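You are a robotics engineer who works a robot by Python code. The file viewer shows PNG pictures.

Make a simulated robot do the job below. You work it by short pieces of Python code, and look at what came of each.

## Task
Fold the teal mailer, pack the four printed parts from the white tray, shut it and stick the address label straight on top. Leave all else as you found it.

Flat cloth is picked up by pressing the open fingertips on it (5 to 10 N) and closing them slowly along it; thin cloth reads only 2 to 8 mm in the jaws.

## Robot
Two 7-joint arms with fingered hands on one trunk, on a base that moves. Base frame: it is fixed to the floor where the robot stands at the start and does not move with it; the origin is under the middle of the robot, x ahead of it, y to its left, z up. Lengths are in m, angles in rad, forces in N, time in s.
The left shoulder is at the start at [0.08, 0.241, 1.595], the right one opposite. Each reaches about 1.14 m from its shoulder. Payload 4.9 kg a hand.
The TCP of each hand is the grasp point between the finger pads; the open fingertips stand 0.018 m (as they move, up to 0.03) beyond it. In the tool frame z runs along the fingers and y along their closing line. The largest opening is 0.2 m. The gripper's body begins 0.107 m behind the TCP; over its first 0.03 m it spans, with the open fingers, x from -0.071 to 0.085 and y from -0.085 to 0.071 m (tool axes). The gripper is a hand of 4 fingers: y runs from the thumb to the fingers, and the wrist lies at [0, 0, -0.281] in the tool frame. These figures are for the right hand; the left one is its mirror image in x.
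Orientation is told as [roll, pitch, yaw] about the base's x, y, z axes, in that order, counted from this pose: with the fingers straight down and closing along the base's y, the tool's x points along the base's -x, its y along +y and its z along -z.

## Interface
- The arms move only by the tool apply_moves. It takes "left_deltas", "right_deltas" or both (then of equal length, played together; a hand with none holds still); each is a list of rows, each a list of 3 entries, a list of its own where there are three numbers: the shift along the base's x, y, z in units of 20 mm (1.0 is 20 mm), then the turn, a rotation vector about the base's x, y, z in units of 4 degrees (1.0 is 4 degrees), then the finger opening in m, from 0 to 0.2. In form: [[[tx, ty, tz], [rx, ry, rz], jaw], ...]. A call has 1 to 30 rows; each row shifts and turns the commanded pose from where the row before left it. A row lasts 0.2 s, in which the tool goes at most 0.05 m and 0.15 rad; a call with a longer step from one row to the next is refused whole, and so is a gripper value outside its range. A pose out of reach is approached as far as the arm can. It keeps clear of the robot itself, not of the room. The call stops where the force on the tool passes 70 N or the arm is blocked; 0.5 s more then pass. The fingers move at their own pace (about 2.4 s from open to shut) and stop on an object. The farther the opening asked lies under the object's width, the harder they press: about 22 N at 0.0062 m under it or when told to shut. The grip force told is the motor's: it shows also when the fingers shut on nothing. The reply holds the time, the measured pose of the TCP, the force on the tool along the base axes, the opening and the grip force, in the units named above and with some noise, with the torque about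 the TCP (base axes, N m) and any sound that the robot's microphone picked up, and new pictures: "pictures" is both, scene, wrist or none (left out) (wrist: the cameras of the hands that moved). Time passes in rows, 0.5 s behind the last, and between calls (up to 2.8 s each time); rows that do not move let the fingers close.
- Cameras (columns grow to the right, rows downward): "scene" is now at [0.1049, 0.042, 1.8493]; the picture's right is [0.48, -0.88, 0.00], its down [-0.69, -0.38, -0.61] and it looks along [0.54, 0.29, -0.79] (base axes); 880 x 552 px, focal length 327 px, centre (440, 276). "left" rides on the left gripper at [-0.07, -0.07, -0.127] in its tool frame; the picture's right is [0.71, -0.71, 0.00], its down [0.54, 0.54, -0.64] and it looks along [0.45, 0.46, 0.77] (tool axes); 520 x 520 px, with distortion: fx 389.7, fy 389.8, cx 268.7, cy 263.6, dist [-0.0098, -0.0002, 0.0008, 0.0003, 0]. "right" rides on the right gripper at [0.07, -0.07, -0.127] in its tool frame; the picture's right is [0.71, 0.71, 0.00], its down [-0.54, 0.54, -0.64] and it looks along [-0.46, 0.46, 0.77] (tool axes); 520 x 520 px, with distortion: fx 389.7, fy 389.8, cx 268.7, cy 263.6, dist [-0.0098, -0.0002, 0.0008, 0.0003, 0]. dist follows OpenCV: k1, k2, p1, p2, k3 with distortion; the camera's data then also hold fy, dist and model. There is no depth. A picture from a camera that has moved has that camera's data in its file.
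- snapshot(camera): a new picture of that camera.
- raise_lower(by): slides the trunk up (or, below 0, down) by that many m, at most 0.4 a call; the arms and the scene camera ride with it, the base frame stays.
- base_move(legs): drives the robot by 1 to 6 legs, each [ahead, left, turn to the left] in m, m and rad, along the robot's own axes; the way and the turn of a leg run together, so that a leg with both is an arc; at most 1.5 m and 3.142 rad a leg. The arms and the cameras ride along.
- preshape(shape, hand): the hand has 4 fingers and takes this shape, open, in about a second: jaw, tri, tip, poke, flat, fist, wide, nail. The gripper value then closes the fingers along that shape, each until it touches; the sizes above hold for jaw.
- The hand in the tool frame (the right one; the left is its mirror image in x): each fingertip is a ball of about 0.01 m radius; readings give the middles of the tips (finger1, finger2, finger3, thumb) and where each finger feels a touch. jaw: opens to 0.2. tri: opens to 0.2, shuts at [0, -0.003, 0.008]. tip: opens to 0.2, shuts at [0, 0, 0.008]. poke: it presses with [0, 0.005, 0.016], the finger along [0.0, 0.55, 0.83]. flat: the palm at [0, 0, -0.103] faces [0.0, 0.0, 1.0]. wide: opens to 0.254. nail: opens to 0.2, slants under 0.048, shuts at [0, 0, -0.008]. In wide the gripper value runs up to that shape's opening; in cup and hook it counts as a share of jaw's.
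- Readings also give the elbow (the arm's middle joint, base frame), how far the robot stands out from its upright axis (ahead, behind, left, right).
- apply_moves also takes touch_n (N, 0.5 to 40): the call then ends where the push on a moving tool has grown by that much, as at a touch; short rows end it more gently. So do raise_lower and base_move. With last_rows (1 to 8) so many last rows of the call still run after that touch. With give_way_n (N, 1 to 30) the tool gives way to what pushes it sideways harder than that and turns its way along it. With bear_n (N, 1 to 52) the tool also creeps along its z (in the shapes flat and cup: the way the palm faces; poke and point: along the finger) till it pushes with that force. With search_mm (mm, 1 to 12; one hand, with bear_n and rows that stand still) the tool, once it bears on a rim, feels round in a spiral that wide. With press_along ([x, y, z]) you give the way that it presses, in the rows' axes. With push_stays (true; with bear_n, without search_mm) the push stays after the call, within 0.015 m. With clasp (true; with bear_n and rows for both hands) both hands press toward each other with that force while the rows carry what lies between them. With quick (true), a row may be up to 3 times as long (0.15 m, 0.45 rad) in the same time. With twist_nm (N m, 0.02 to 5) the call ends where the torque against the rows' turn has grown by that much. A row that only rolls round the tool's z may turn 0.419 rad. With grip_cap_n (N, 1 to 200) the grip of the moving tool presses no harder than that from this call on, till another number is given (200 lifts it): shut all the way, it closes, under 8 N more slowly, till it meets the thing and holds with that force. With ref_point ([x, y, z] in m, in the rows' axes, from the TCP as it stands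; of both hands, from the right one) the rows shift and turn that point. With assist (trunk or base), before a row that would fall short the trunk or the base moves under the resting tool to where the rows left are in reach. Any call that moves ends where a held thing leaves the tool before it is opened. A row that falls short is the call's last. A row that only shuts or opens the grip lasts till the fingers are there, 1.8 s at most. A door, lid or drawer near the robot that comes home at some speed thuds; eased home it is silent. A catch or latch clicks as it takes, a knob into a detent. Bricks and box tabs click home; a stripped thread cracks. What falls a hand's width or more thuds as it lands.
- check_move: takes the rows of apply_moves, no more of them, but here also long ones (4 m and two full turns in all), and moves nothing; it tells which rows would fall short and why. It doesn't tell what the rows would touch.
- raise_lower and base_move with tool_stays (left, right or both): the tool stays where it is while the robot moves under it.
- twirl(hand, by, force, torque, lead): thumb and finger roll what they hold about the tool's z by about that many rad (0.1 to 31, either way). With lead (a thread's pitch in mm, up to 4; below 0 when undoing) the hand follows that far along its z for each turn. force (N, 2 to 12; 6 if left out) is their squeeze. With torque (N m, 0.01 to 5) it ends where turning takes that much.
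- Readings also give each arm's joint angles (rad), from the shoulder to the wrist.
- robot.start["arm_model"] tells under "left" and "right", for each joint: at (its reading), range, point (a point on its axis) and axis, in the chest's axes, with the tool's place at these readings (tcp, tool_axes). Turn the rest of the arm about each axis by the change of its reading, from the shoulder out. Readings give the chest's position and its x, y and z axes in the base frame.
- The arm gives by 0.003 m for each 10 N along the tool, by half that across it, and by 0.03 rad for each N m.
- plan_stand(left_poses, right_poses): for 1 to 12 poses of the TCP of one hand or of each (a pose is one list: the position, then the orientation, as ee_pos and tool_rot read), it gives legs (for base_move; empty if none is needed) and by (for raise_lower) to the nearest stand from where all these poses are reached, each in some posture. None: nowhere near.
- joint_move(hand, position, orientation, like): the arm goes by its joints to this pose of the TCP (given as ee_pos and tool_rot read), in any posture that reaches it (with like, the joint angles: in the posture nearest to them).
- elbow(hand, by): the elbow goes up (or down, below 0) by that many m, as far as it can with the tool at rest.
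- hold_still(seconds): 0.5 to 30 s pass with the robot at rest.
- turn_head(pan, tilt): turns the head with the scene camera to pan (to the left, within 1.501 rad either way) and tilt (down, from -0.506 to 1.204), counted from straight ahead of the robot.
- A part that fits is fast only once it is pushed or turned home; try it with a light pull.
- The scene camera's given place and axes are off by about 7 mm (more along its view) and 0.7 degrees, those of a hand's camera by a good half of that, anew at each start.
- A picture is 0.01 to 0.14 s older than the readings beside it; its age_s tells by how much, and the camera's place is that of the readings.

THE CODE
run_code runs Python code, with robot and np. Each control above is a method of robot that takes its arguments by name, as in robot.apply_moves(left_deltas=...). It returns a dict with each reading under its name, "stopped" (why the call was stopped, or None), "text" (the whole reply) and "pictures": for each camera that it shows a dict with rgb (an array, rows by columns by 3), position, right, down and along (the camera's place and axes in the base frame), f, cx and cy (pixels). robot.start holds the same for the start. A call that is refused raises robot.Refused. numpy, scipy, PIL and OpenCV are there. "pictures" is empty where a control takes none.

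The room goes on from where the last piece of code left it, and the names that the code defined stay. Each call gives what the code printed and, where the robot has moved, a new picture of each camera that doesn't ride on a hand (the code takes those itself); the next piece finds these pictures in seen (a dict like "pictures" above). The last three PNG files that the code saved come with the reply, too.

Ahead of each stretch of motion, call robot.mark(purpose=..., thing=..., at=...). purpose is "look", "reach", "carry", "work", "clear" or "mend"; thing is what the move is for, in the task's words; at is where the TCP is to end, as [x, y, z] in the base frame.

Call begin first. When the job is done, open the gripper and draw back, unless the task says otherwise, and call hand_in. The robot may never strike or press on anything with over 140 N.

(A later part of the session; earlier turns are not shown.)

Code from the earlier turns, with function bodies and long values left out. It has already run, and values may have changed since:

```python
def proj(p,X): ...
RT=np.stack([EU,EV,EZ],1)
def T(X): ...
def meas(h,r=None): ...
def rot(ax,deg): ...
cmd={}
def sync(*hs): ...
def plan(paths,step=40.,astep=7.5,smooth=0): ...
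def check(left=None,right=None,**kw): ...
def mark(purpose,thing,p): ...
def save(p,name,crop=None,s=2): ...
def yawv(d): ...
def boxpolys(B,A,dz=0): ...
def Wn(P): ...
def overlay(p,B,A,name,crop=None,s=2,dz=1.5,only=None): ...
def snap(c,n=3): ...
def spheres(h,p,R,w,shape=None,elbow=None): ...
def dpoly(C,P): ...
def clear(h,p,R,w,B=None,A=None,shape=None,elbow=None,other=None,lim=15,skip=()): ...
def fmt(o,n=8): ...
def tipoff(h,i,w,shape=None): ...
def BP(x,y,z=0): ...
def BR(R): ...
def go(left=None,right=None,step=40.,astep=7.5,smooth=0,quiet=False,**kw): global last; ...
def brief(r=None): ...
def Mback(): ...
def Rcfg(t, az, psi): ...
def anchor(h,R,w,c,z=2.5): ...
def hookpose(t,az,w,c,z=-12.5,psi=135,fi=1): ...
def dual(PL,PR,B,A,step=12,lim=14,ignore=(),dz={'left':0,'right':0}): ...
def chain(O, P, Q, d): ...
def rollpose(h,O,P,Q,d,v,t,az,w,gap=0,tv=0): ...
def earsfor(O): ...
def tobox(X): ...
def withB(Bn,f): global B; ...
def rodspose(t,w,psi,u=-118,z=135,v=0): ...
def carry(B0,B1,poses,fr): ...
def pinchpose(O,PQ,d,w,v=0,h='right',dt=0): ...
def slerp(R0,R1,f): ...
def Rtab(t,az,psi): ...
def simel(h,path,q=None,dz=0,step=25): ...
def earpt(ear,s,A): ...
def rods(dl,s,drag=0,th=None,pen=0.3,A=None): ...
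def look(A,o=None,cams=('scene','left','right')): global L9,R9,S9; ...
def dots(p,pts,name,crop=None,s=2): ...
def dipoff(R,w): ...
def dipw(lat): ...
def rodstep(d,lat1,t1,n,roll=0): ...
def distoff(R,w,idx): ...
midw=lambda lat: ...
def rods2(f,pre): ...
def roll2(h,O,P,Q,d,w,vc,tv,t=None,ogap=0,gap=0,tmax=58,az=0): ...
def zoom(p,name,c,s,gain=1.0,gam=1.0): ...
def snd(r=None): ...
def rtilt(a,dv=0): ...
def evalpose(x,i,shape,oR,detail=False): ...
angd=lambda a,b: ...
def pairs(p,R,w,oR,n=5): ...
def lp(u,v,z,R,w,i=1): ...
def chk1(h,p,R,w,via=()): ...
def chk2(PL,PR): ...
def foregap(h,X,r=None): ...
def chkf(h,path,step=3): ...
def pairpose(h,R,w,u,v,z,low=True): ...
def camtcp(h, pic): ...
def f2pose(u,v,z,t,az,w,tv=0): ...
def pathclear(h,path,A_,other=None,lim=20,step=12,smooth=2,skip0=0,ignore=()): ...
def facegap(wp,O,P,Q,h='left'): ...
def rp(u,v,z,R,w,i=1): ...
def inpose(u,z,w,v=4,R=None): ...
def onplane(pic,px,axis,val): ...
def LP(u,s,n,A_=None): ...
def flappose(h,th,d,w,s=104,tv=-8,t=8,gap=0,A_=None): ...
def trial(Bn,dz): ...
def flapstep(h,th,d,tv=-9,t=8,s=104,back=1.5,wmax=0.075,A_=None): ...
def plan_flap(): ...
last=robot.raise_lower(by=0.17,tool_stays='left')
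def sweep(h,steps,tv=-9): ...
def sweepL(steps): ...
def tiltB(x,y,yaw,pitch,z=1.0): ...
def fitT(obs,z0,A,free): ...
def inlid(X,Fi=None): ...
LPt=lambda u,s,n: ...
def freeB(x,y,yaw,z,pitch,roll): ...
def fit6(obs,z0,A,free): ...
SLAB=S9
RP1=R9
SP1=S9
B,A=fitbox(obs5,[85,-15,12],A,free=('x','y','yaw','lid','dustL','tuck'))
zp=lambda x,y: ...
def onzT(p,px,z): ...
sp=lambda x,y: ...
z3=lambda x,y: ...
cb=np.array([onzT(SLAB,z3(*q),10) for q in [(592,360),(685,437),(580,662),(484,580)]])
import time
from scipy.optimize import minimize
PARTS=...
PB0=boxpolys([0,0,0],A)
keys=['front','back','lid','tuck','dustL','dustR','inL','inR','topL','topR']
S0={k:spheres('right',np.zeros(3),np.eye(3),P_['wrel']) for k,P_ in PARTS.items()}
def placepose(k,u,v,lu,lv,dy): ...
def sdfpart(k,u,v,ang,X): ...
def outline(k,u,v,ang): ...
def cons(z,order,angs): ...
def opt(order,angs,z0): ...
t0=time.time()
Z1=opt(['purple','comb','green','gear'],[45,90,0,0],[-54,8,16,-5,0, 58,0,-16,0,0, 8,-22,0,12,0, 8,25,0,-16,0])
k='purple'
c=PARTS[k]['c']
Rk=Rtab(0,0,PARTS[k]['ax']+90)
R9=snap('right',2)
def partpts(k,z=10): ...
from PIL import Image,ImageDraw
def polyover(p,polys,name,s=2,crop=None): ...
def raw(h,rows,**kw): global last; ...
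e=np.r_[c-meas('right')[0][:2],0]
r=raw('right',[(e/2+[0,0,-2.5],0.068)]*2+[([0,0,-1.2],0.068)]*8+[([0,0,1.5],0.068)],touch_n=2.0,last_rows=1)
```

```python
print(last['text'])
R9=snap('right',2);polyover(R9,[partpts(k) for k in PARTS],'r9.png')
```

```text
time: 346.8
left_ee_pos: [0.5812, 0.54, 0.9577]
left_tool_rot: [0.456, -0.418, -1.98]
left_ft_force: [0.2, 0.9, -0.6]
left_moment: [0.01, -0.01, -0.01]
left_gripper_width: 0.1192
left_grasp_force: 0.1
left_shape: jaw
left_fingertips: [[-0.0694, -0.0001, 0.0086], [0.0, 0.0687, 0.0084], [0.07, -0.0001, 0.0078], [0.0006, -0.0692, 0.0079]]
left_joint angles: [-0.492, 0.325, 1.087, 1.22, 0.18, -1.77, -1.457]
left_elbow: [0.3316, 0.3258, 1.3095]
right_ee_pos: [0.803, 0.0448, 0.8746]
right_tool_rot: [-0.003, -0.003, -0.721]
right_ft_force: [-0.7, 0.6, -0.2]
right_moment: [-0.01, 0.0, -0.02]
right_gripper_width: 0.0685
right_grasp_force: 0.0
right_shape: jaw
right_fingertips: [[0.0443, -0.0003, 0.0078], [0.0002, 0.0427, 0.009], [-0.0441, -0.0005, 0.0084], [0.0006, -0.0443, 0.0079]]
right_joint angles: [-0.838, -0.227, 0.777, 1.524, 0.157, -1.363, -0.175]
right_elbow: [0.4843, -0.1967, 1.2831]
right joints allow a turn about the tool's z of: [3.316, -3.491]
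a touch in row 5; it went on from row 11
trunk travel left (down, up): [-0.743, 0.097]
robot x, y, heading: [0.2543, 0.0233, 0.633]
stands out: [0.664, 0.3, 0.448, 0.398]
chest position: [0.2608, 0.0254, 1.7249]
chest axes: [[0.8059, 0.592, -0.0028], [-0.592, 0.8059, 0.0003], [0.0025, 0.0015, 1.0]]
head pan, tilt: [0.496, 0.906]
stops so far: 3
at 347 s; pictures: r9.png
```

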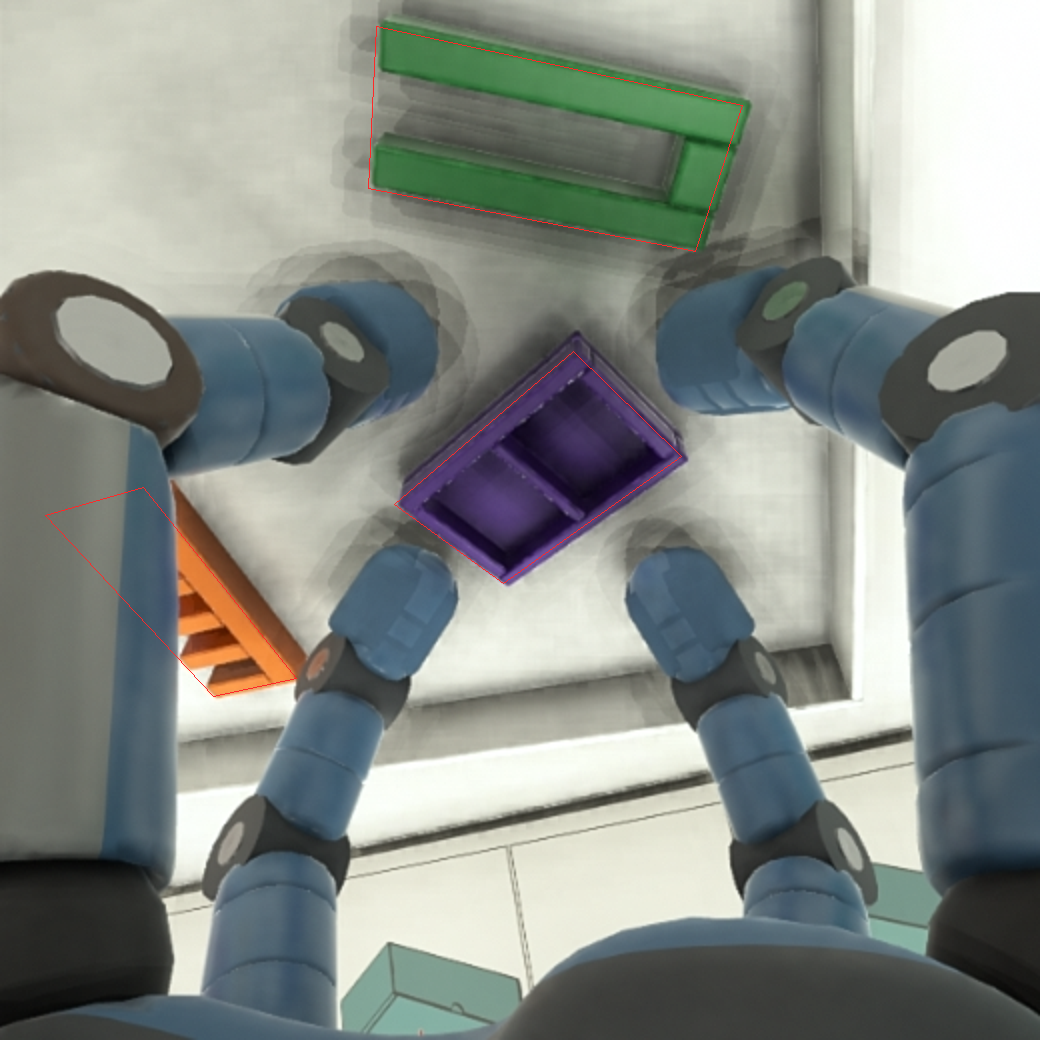

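```python
ZG=24.0
r=go(right=[([c[0],c[1],ZG],Rk,0.068),(None,None,0.0),(None,),(None,)],grip_cap_n=8)
print(r['right_fingertips'],r.get('right_touch'))
R9=snap('right',2);save(R9,'r9.png',None,2)
```

```text
t=349.1 
 L p[-135.6  -75.8  107.7] z[ 0.56  0.11 -0.82] F[0.4 0.  0.5] w0.1192 g0.1 el[   2. -375.  460.] 
 R p[402.1   1.   24.2] z[-0.  0. -1.] F[-0.   0.  -0.2] w0.0388 g8.6 el[ 550. -373.  433.] touch [[380.0, -13.0, 14.0], [392.0, 18.0, 14.0], [428.0, 17.0, 15.0], [411.0, -13.0, 14.0]]
[[0.0336, 0.0005, 0.0081], [-0.0002, 0.0263, 0.0082], [-0.0374, -0.0008, 0.0078], [0.0001, -0.0241, 0.0074]] [[0.026, -0.0007, 0.0102], [-0.0005, 0.0194, 0.0102], [-0.0298, -0.0004, 0.0095], [-0.0003, -0.0171, 0.0097]]
at 349 s; pictures: scene, r9.png
```

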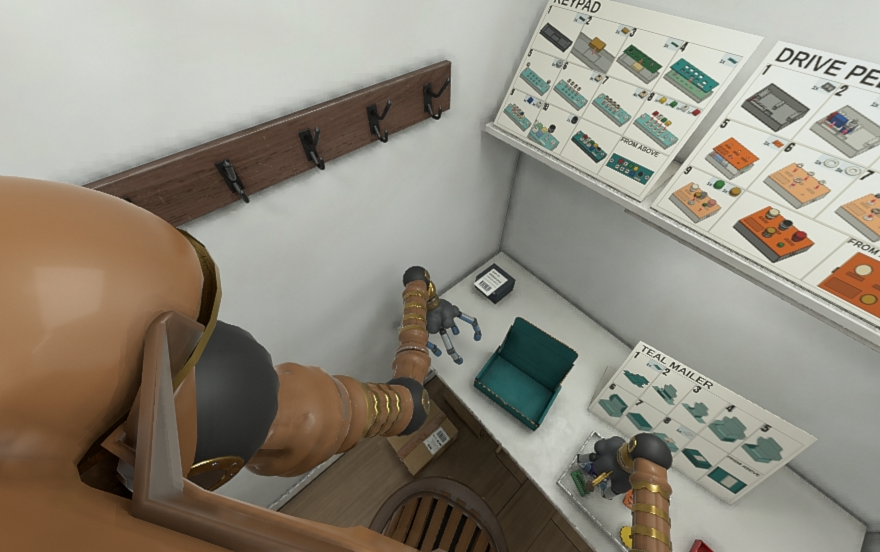

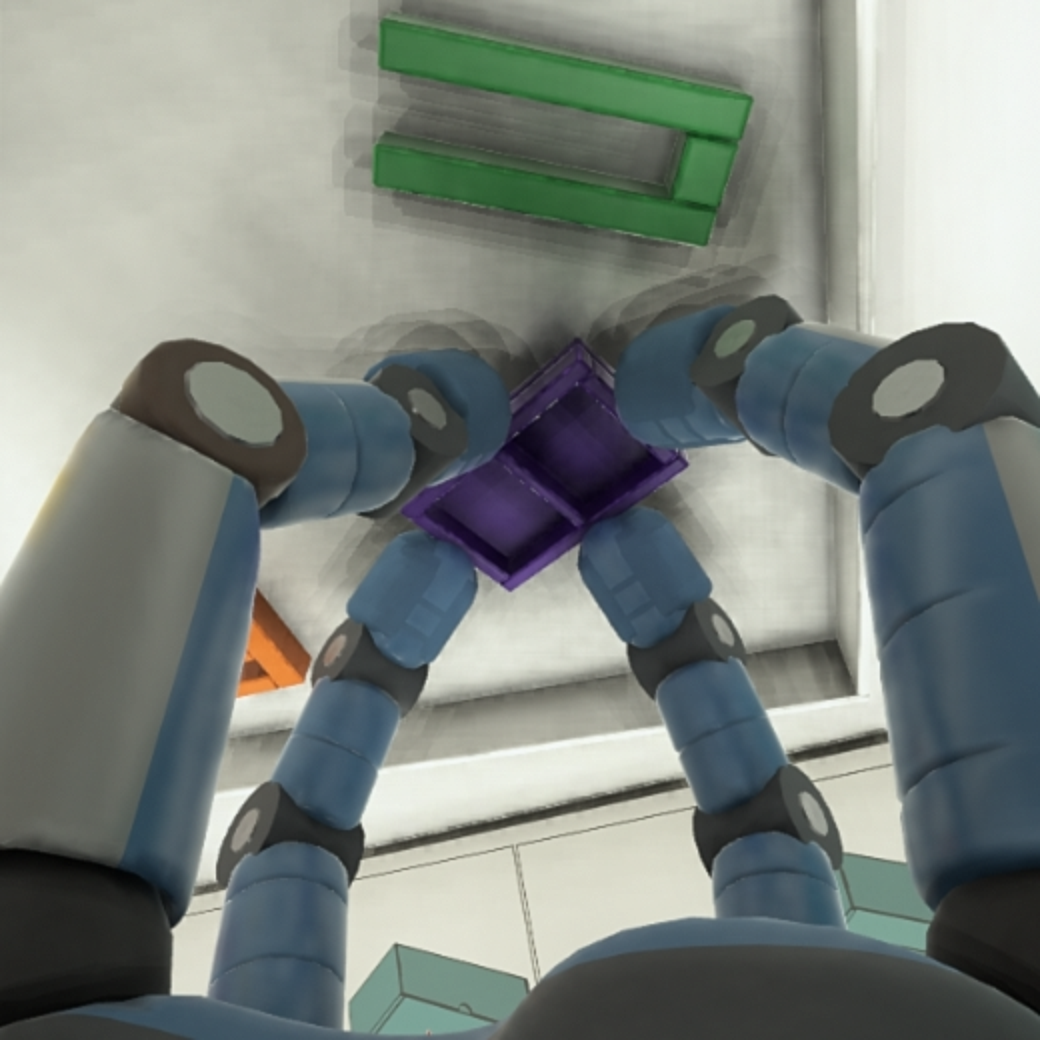

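```python
LAY={k:Z1[5*i:5*i+5] for i,k in enumerate(['purple','comb','green','gear'])}
def placeT(k,lay=None):
    p,R,S=placepose(k,*(LAY[k] if lay is None else lay));return BP(*p),BR(R)
def carrypath(k,c0,R0):
    pf,Rf=placeT(k);ax=-Rf[:,2];pb=tobox(pf)
    up=lambda d:pf+ax*d*0.55+np.array([0,0,d*0.45])
    pre=up(100);pb1=tobox(pre)
    Rm=slerp(R0,Rf,0.5)
    return [([c0[0],c0[1],34],R0,None,6),([c0[0]-6,c0[1]-4,72],R0,None,20),(BP(max(200,pb1[0]+130),-62,128),Rm,None,40),(BP(pb1[0]+62,-40,128),slerp(R0,Rf,0.8),None,40),(pre,Rf,None,30),(up(45),Rf,None,22),(up(18),Rf,None,14),(up(7),Rf,None,7)]
oL=spheres('left',*meas('left'),0.12,None,T(last['left_elbow'])*1000)[0]
def showpath(h,P,w=None,lim=18,other=None,A_=None):
    for s in plan({h:P},40,6,2)[h]:
        print(tobox(s[0]).round(),fmt(clear(h,s[0],s[1],w if w is not None else s[2],B,A_ or A,None,None,other,lim=lim),6))
CP=carrypath('purple',c,Rk);showpath('right',CP,0.052,other=oL);check(right=CP)
```

```text
[317. -47.  24.] f2t-tray:-11 f3t-tray:-11 f3d-tray:-11 f4t-tray:-11 f1t-tray:-11 f4d-tray:-11
[317. -47.  30.] f2t-tray:-11 f3t-tray:-11 f4t-tray:-11 f1t-tray:-11 f3d-tray:-6 f4d-tray:-6
[316. -48.  39.] f2t-tray:-5 f3t-tray:-5 f4t-tray:-5 f1t-tray:-5 f3d-tray:3 f4d-tray:3
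[312. -49.  54.] f2t-tray:9 f3t-tray:9 f4t-tray:9 f1t-tray:9 f1d-tray:18 f4d-tray:18
[301. -51.  70.] 
[281. -53.  86.] 
[255. -56. 100.] 
[227. -59. 113.] 
[197. -59. 123.] 
[165. -57. 127.] 
[131. -53. 128.] f2p-dustR:6 f2m-dustR:8 f2d-dustR:17
[ 96. -49. 128.] 
[ 63. -44. 128.] f3m-dustR:14
[ 33. -36. 128.] f3p-dustR:1 f3m-dustR:4
[  8. -24. 129.] f3p-dustR:16
[-13. -10. 129.] 
[-28.   2. 124.] 
[-37.   8. 112.] palm-tuck:15 f2m-dustL:18
[-41.  10.  96.] palm-tuck:11 palm-lid:14 f2m-dustL:14 f2p-dustL:15 f3p-lid:16 f2p-lid:16
[-43.  12.  80.] palm-lid:9 palm-tuck:9 f2m-dustL:11 f2p-dustL:13 f3p-lid:14 f2p-lid:14
[-46.  13.  66.] palm-lid:7 f2m-dustL:9 f2p-dustL:10 palm-tuck:11 f3p-lid:12 f2p-lid:12
[-48.  14.  55.] palm-lid:6 f2m-dustL:8 f2p-dustL:9 f1m-inL:10 f3p-lid:10 f2p-lid:10
[-49.  15.  47.] palm-lid:5 f2m-dustL:7 f2p-dustL:8 f1m-inL:9 f1m-topL:9 f3p-lid:9
[-50.  15.  41.] palm-lid:4 f2m-dustL:6 f2p-dustL:7 f1m-inL:8 f1m-topL:8 f4t-base:8
23 rows: every row is in reach
right fingertips at the last pose, as now bent (base frame): [[0.671, 0.415, 0.888], [0.711, 0.426, 0.893], [0.736, 0.39, 0.88], [0.692, 0.382, 0.877]]
at 349 s; pictures: scene
```

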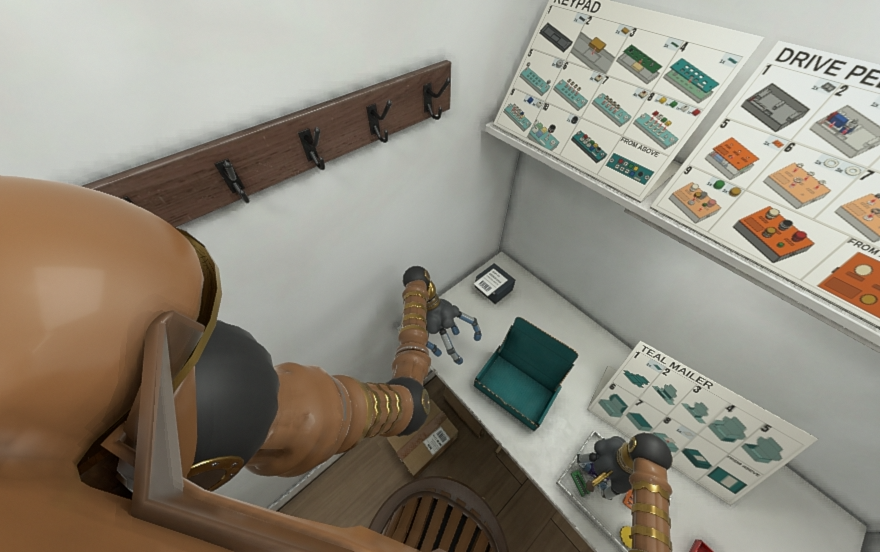

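```python
def carrypath(k,c0,R0):
    pf,Rf=placeT(k);ax=-Rf[:,2]
    up=lambda d:pf+ax*d*0.7+np.array([0,0,d*0.3])
    pre=up(88);pb1=tobox(pre)
    P=[([c0[0],c0[1],34],R0,None,6),([c0[0]-6,c0[1]-6,70],R0,None,20),(BP(200,-74,120),slerp(R0,Rf,0.45),None,42)]
    P+=[(BP(min(pb1[0]+65,60),-72,118),slerp(R0,Rf,0.8),None,40),(pre,Rf,None,26),(up(45),Rf,None,22),(up(18),Rf,None,14),(up(8),Rf,None,7)]
    return P
LAY['purple']=np.array([-55,15,18,-10,-2.])
CP=carrypath('purple',c,Rk)
o=pathclear('right',CP,A,oL,lim=16,step=40,skip0=6);print(fmt(o,14))
if min(o.values())>4:
    mark('carry','purple printed part',placeT('purple')[0])
    r=go(right=CP[:6],smooth=2,astep=6);snd(r)
    look(A)
```

```text
palm-lid:9 palm-tuck:15 palm-dustL:15
t=353.2 
 L p[-137.6  -74.6  108.4] z[ 0.56  0.11 -0.82] F[ 0.3 -0.1  0. ] w0.1192 g0.1 el[   5. -377.  460.] 
 R p[41.5 -4.7 75.5] z[-0.33  0.11 -0.94] F[ 0.3 -0.4  0.8] w0.0389 g7.6 el[ 417. -329.  430.] touch [[23.0, -24.0, 70.0], [24.0, 8.0, 73.0], [56.0, 20.0, 62.0], [51.0, -14.0, 60.0]]
SOUND: []
at 353 s; pictures: scene, s9o.png, l9o.png, r9o.png
```

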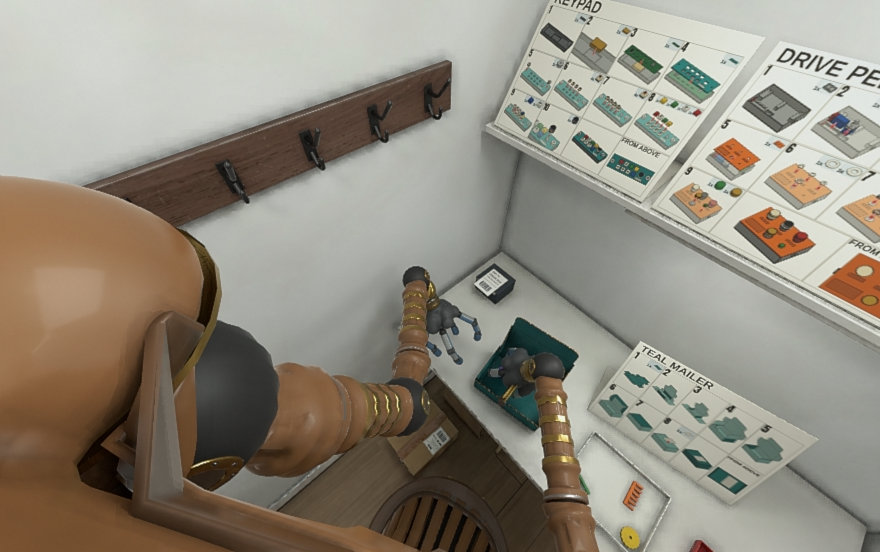

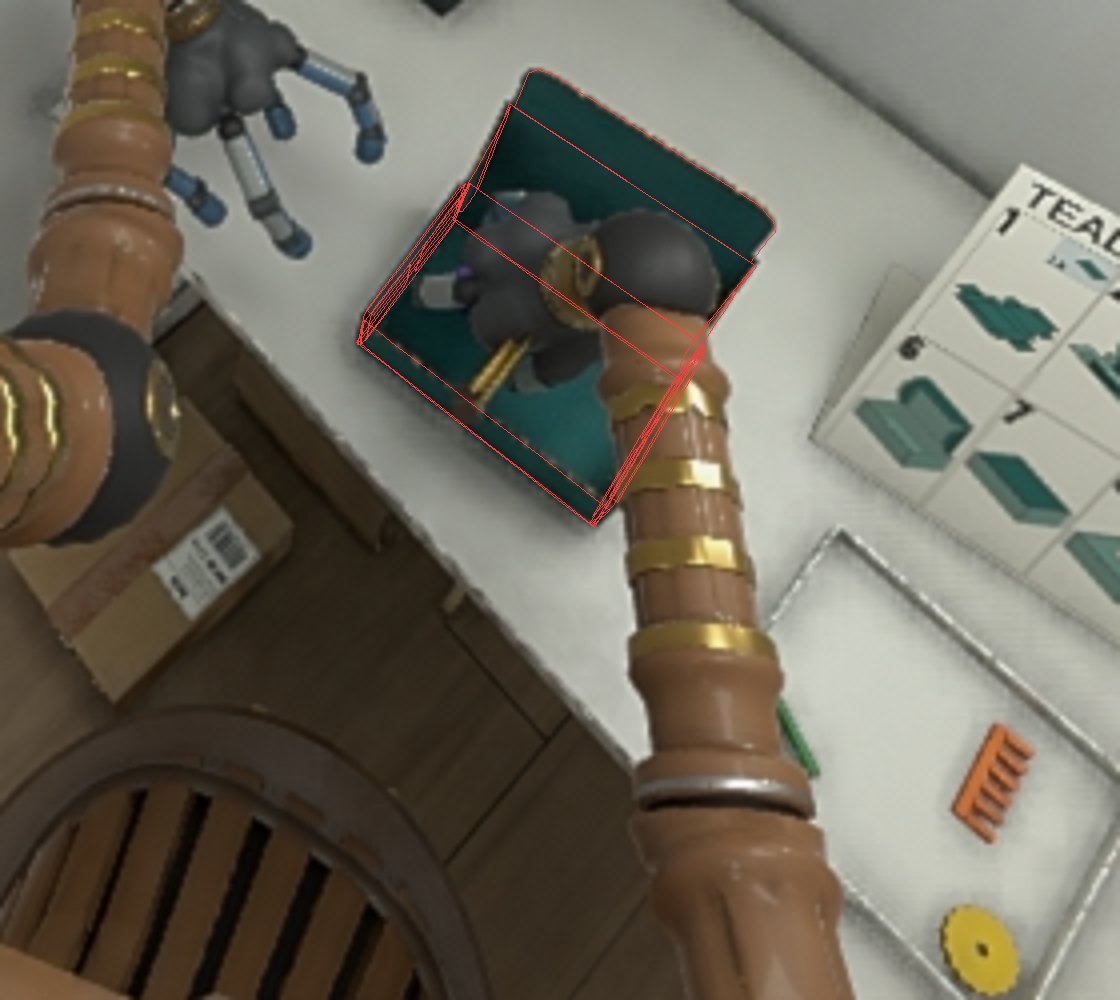

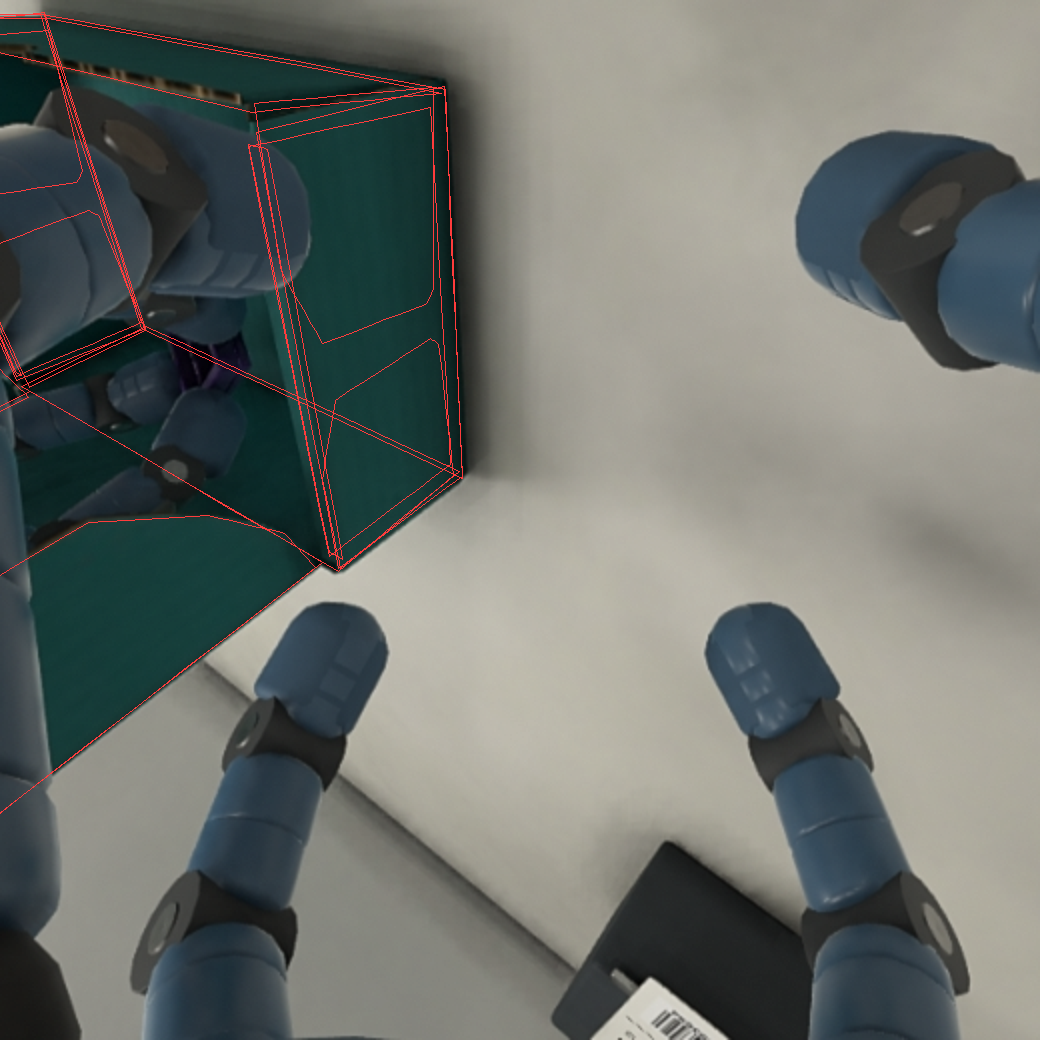

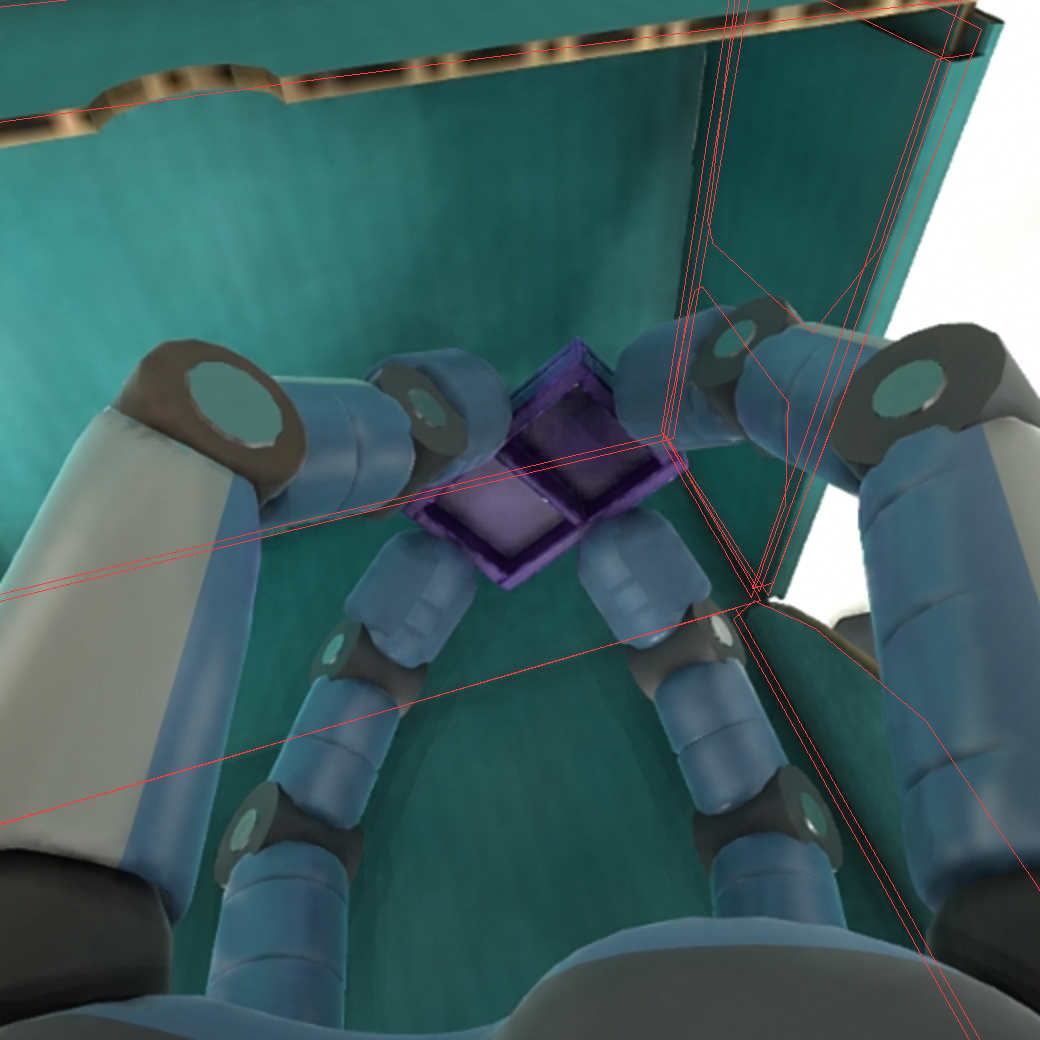

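```python
R9=snap('right',4);zoom(R9,'z1.png',(320,0,510,180),6,1.8,0.8)
for px in [(705,45),(690,180),(676,315)]: print('floor',onplane(R9,(px[0]/2,px[1]/2),2,2.5).round(1))
for px in [(940,62),(850,330),(978,58),(1003,20),(885,340),(785,597)]: print('top',onplane(R9,(px[0]/2,px[1]/2),2,75).round(1))
```

```text
floor [-106.1  -51.6    2.5]
floor [-107.3  -19.9    2.5]
floor [-109.2   21.6    2.5]
top [-106.3  -71.4   75. ]
top [-107.3  -22.5   75. ]
top [-113.4  -71.2   75. ]
top [-115.4  -76.2   75. ]
top [-117.3  -17.7   75. ]
top [-118.6   74.8   75. ]
at 353 s; pictures: z1.png
```

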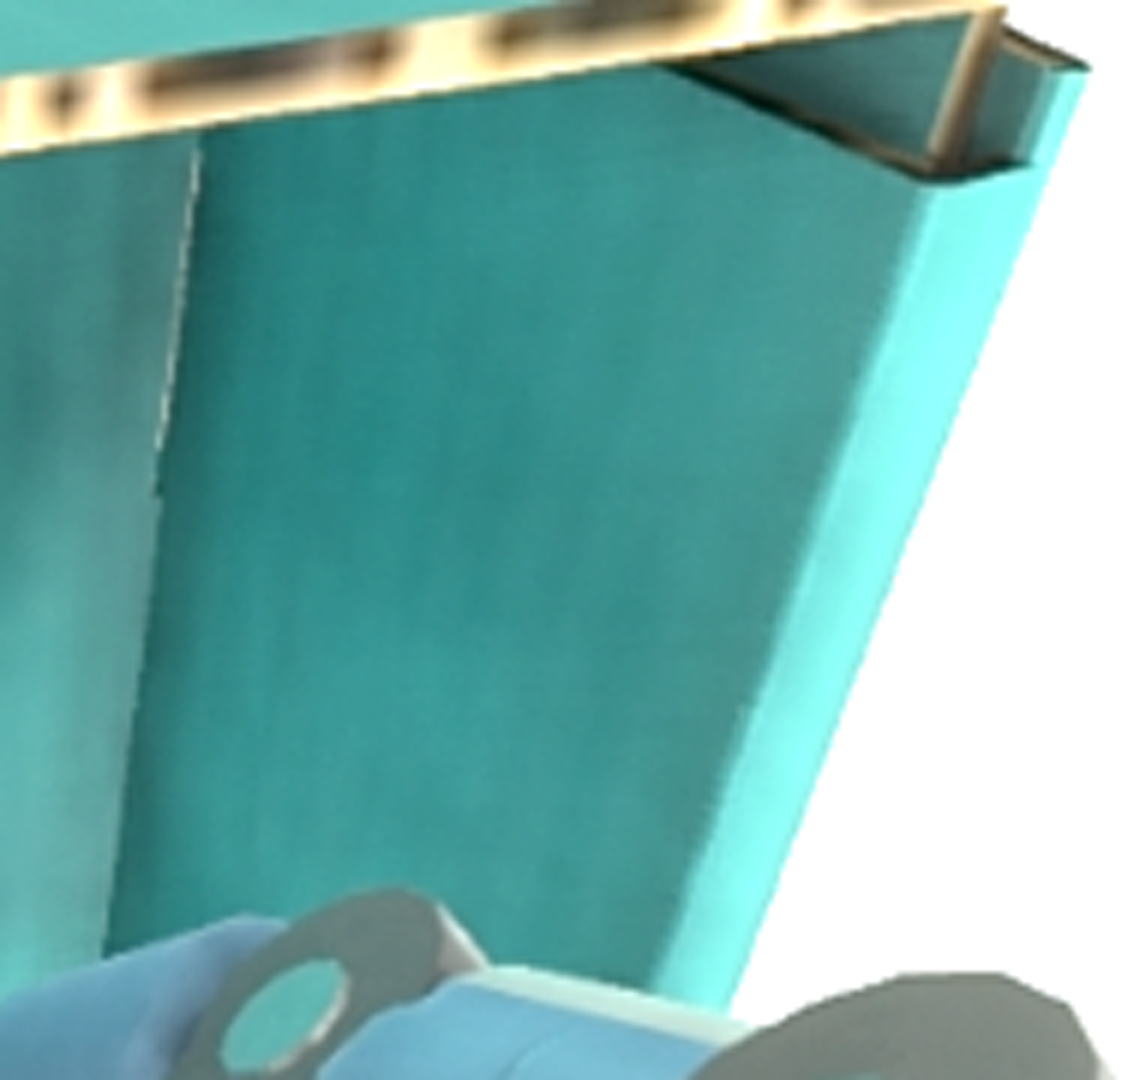

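```python
B=[B[0],B[1],10.7]
def setdown(k,P):
    r=go(right=P,smooth=1,quiet=True)
    r=raw('right',[([0,0,-1.6],0.0)]*9+[([0,0,0.8],0.0)],touch_n=1.8,last_rows=1)
    print([l for l in r['text'].split('\n') if 'a touch' in l],'box',tobox(meas('right')[0]).round(1),'planned',tobox(placeT(k)[0]).round(1))
CP=carrypath('purple',c,Rk)
setdown('purple',CP[6:])
R9=snap('right',2);overlay(R9,B,A,'r9o.png',None,2)
```

```text
stopped: None {}
t=356.9 
 L p[-137.5  -74.6  108.4] z[ 0.56  0.11 -0.82] F[ 0.3 -0.1 -0.4] w0.1192 g0.0 el[   5. -377.  460.] 
 R p[33.2 -4.4 28.2] z[-0.34  0.11 -0.94] F[ 0.2  0.7 -0.7] w0.0240 g0.0 el[ 393. -321.  438.] 
[] box [-48.6   9.   28.2] planned [-50.7  12.6  34.8]
at 357 s; pictures: scene, r9o.png
```

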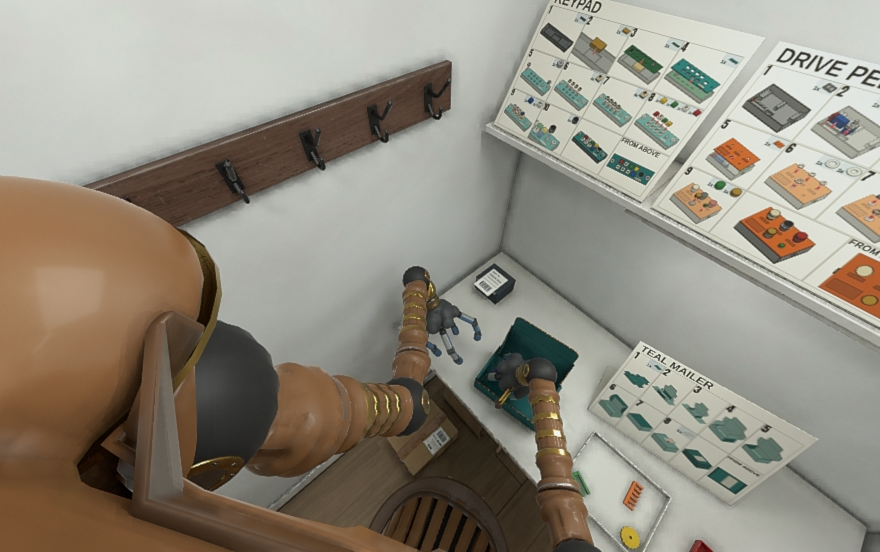

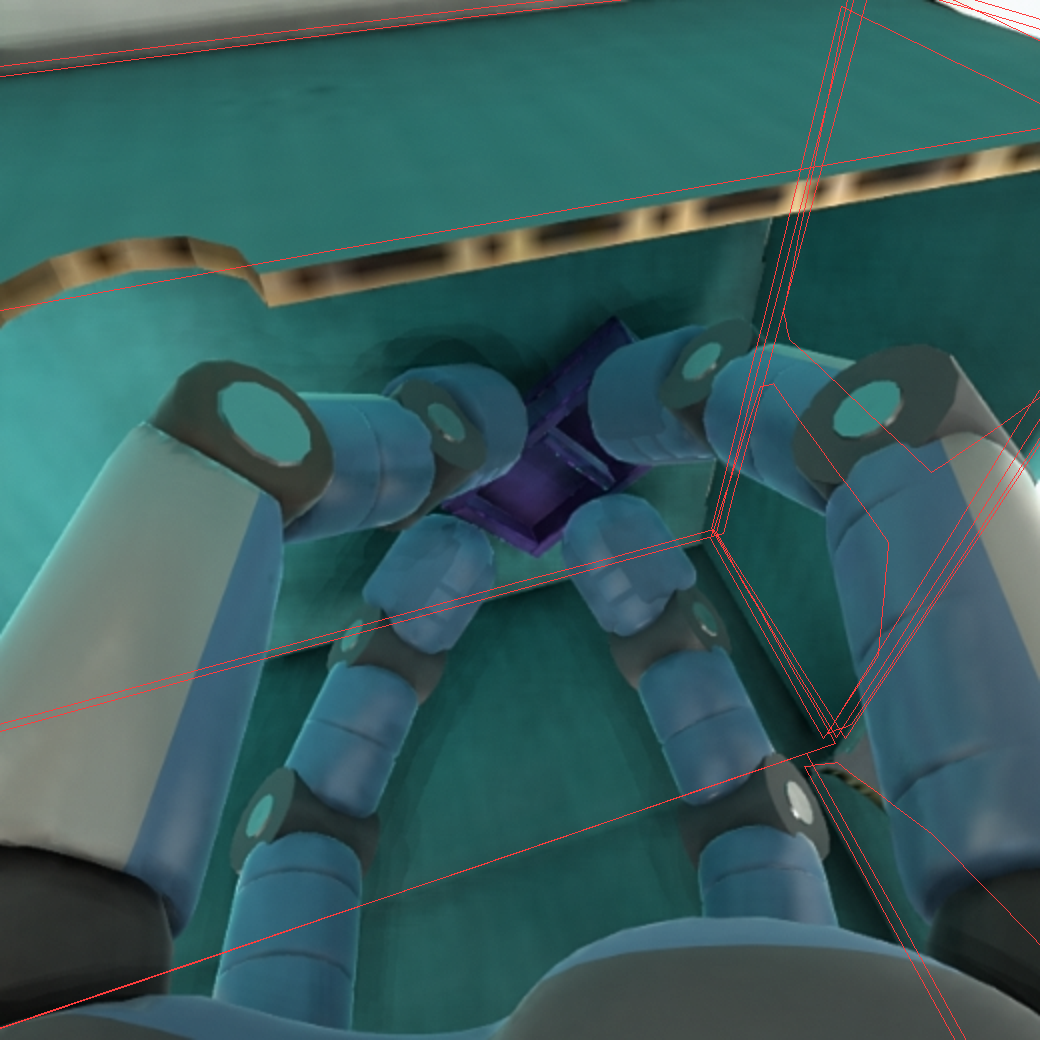

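```python
print(last['text'])
for px in [(615,320),(445,510),(540,555)]: print(onplane(R9,(px[0]/2,px[1]/2),2,10).round(1))
p,R=meas('right');print([tobox(p+R@np.array(t)*1000).round(1) for t in last['right_fingertips']])
```

```text
time: 356.9
left_ee_pos: [0.5818, 0.5422, 0.9584]
left_tool_rot: [0.456, -0.418, -1.978]
left_ft_force: [0.0, -0.3, -0.4]
left_moment: [-0.01, 0.01, -0.01]
left_gripper_width: 0.1192
left_grasp_force: 0.0
left_shape: jaw
left_fingertips: [[-0.0694, -0.0001, 0.0086], [0.0, 0.0687, 0.0084], [0.07, -0.0001, 0.0078], [0.0006, -0.0692, 0.0079]]
left_joint angles: [-0.494, 0.325, 1.089, 1.22, 0.182, -1.77, -1.457]
left_elbow: [0.3301, 0.3228, 1.3098]
right_ee_pos: [0.6961, 0.3972, 0.8782]
right_tool_rot: [0.341, 0.116, -0.344]
right_ft_force: [0.7, 0.0, -0.7]
right_moment: [-0.01, -0.01, -0.02]
right_gripper_width: 0.024
right_grasp_force: 0.0
right_shape: jaw
right_fingertips: [[0.0257, 0.0001, 0.0087], [0.0, 0.0196, 0.007], [-0.0296, -0.0002, 0.008], [0.0001, -0.0175, 0.0078]]
right_joint angles: [-0.848, 0.115, 0.473, 1.218, 0.15, -1.012, -0.265]
right_elbow: [0.4906, -0.0353, 1.2883]
right joints allow a turn about the tool's z of: [3.316, -2.793]
trunk travel left (down, up): [-0.743, 0.097]
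robot x, y, heading: [0.2543, 0.0233, 0.633]
stands out: [0.664, 0.3, 0.45, 0.35]
chest position: [0.2612, 0.0263, 1.727]
chest axes: [[0.8059, 0.592, -0.0033], [-0.592, 0.8059, -0.0007], [0.0022, 0.0025, 1.0]]
head pan, tilt: [0.496, 0.906]
stops so far: 3
[-69.8 -19.3  10. ]
[-30.3  23.9  10. ]
[-53.4  50.3  10. ]
[array([-69.8,  -7.2,  23.1]), array([-63. ,  24. ,  28.2]), array([-29.7,  30.5,  17.2]), array([-40.2,  -2.2,  15.1])]
at 357 s; pictures: none, as the robot has not moved
```

```python
R9=snap('right',4);zoom(R9,'z1.png',(200,140,380,300),6,2.0,0.7)
for z in (3,11.5): print(z,[onplane(R9,(px[0]/2,px[1]/2),2,z).round(1) for px in [(615,318),(445,510),(540,555),(772,218),(705,530)]])
```

```text
3 [array([-72.9, -14.4,   3. ]), array([-31.2,  31.7,   3. ]), array([-55.7,  59.6,   3. ]), array([-106.3,  -31. ,    3. ]), array([-108.2,   68.8,    3. ])]
11.5 [array([-69. , -20.9,  11.5]), array([-30.1,  22.2,  11.5]), array([-52.9,  48.3,  11.5]), array([-100.2,  -36.4,   11.5]), array([-102. ,   56.9,   11.5])]
at 357 s; pictures: z1.png
```

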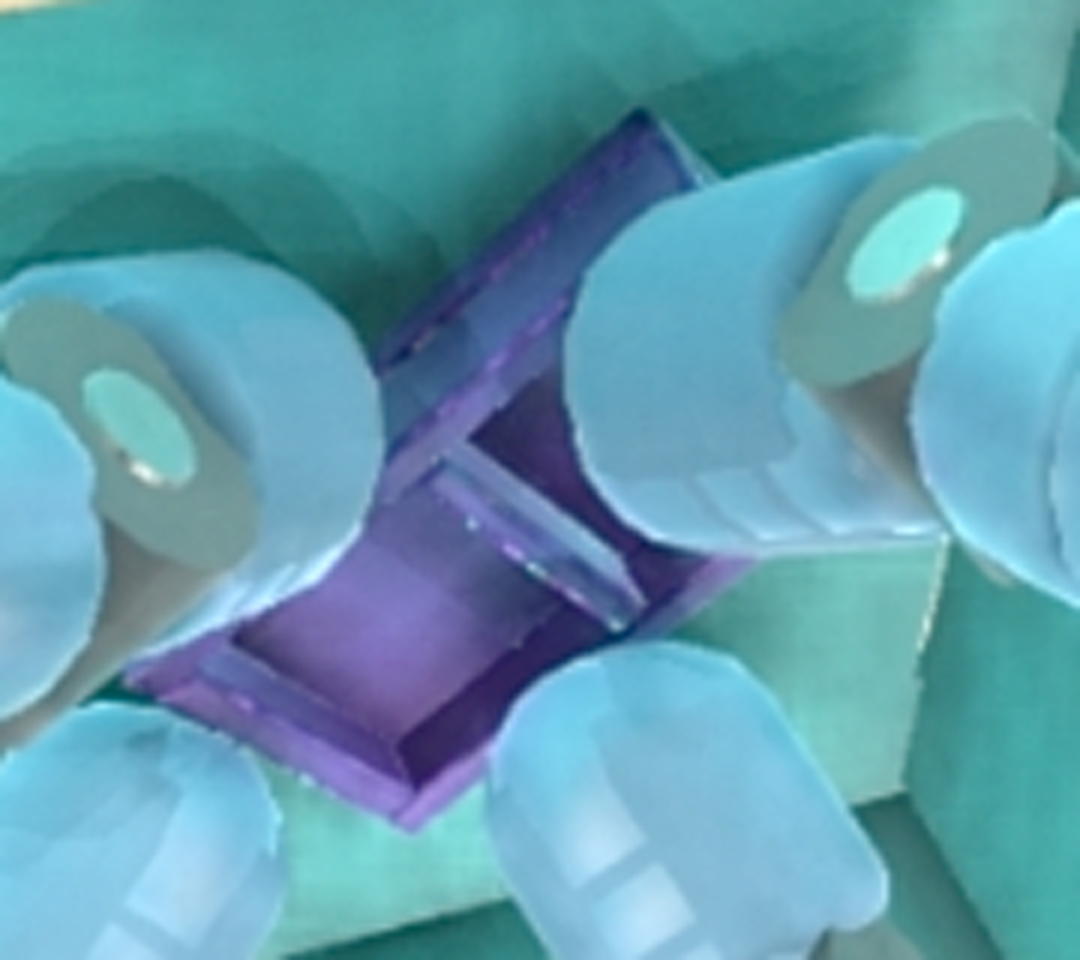

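```python
Rn=BR(Rtab(np.hypot(21,8),np.degrees(np.arctan2(-8,21)),135-2))
wn=0.008
n0=pairpose('right',Rn,wn,-60,15,27.5,low=True);n1=pairpose('right',Rn,wn,-60,15,20,low=True)
print(tobox(n0[0]).round(1),[tobox(n0[0]+Rn@tipoff('right',i,wn)).round() for i in range(4)])
print(fmt(clear('right',*n1,B,A,lim=15),10));print(fmt(clear('right',n1[0],Rn,0.03,B,A,lim=15),10))
```

```text
[-66.3  14.   38.5] [array([-79.,   5.,  33.]), array([-78.,  25.,  36.]), array([-59.,  25.,  29.]), array([-61.,   5.,  26.])]
palm-lid:1 f2p-dustL:3 palm-dustL:3 f4t-base:5 f2m-dustL:6 f1m-topL:7 f1m-inL:7 f3t-base:8 f4t-table:8 f1p-topL:8
f2p-dustL:-2 f2m-dustL:-1 f1m-inL:0 palm-lid:1 f1m-topL:1 f4t-base:1 palm-dustL:3 f1d-inL:3 f4t-table:4 f1p-topL:4
at 357 s; pictures: none, as the robot has not moved
```

```python
Rn=BR(Rtab(np.hypot(21,11),np.degrees(np.arctan2(-11,21)),135-2))
n0=pairpose('right',Rn,wn,-57.5,11,28.5,low=True);n1=pairpose('right',Rn,wn,-57.5,11,20,low=True)
print(fmt(clear('right',*n1,B,A,lim=15),10))
mark('mend','purple printed part: slide it clear of the dust flap',n1[0])
p0=cmd['right'][0]
r=go(right=[(p0+[-1,0,9],Rn,wn,9),n0,(None,)],step=8)
r=raw('right',[([0,0,-1.3],wn)]*10,touch_n=1.5)
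p,R=meas('right');print([tobox(p+R@np.array(t)*1000).round(1) for t in last['right_fingertips']])
R9=snap('right',2);zoom(R9,'z1.png',(160,110,420,330),4,2.0,0.7)
```

```text
f4t-base:5 f2p-dustL:6 f4t-table:7 f3t-base:8 f4d-base:8 f1m-inL:9 f1p-topL:9 f1p-inL:9 f1m-topL:9 f2m-dustL:10
t=357.9 stopped in row 3 (right hand): the held thing left the tool; the commanded 
 L p[-137.8  -74.4  108.2] z[ 0.56  0.11 -0.82] F[0.2 0.6 0.5] w0.1192 g0.0 el[   5. -377.  460.] 
 R p[30.4 -3.5 36.4] z[-0.37  0.12 -0.92] F[ 0.1 -0.2 -0.1] w0.0093 g6.2 el[ 407. -324.  436.] 
stopped: stopped in row 4 (right hand): the force on the tool changed by as much as was asked; the commanded pose now lies on the row's line, as far along as the tool got {'stopped in row 4 (right hand)': "the force on the tool changed by as much as was asked; the commanded pose now lies on the row's line, as far along as the tool got"}
t=359.2 stopped in row 4 (right hand): the force on the tool changed by as much as 
 L p[-137.5  -74.6  108.4] z[ 0.56  0.11 -0.82] F[-0.4  0.   0.1] w0.1192 g0.0 el[   5. -377.  460.] 
 R p[31.5 -2.5 35.1] z[-0.37  0.12 -0.92] F[ 0.3 -0.1  2.2] w0.0089 g0.1 el[ 403. -324.  435.] touch [None, None, [35.0, 6.0, 16.0], None]
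[array([-63.3,   2.7,  29.7]), array([-61.2,  22.4,  32.3]), array([-43.6,  21.5,  26.9]), array([-44.5,   2.5,  22.4])]
at 359 s; pictures: scene, z1.png
```

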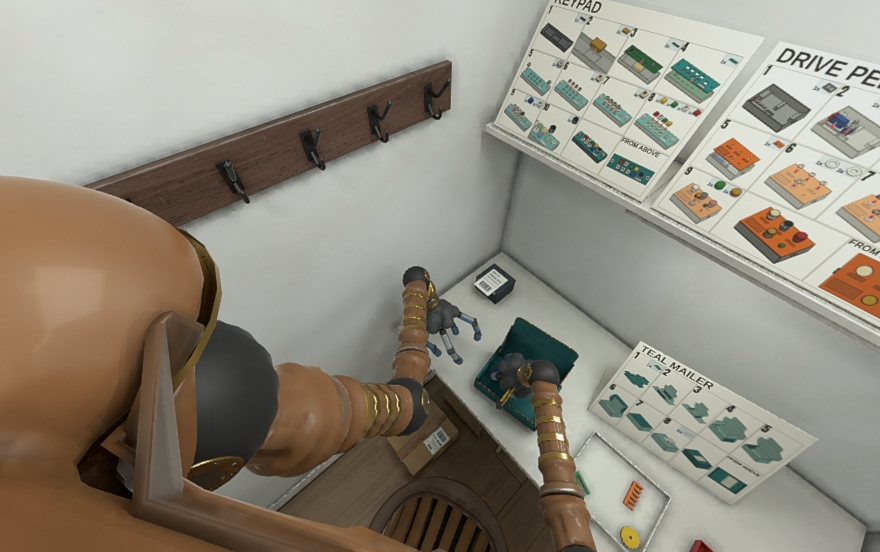

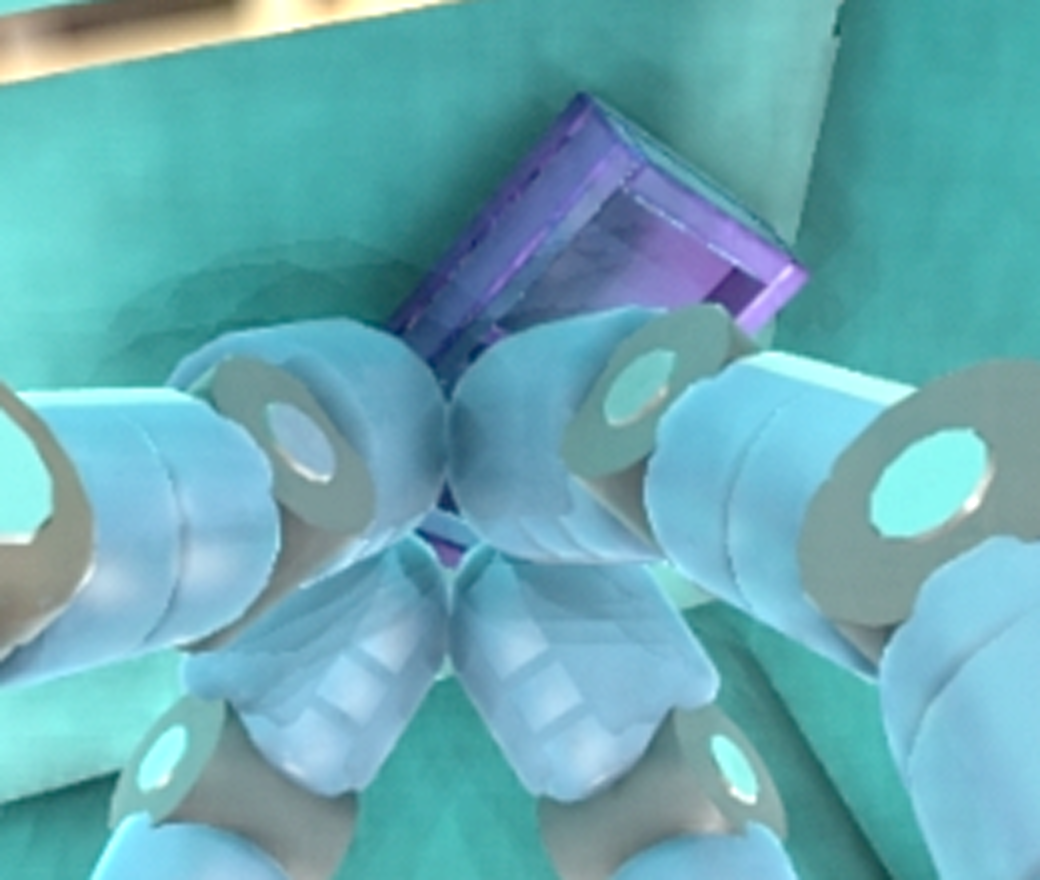

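```python
zz=lambda x,y:(160+x/4,110+y/4)
print('left top corner',onplane(R9,zz(807,272),2,15).round(1),'near bottom',onplane(R9,zz(585,97),2,3).round(1),'near top',onplane(R9,zz(635,165),2,15).round(1),'wall foot',onplane(R9,zz(800,235),2,3).round(1))
d=BR(np.eye(3))@[2.4,0.3,0]
r=raw('right',[(d,wn)]*5+[([0,0,0],wn)]+[([1,0,8],wn),([3,-2,16],wn),([5,-3,22],0.02)])
R9=snap('right',2);zoom(R9,'z1.png',(160,40,440,330),4,2.0,0.7)
```

```text
left top corner [-102.    -0.4   15. ] near bottom [-78.  -20.7   3. ] near top [-78.3 -20.1  15. ] wall foot [-108.7    4.7    3. ]
stopped: None {}
t=361.4 
 L p[-137.3  -74.7  108.6] z[ 0.56  0.11 -0.82] F[-0.5  0.1 -0.1] w0.1192 g0.1 el[   5. -377.  460.] 
 R p[52.5 -3.5 82.4] z[-0.37  0.12 -0.92] F[ 0.3 -0.4 -0.1] w0.0206 g0.0 el[ 433. -336.  429.]
at 361 s; pictures: scene, z1.png
```

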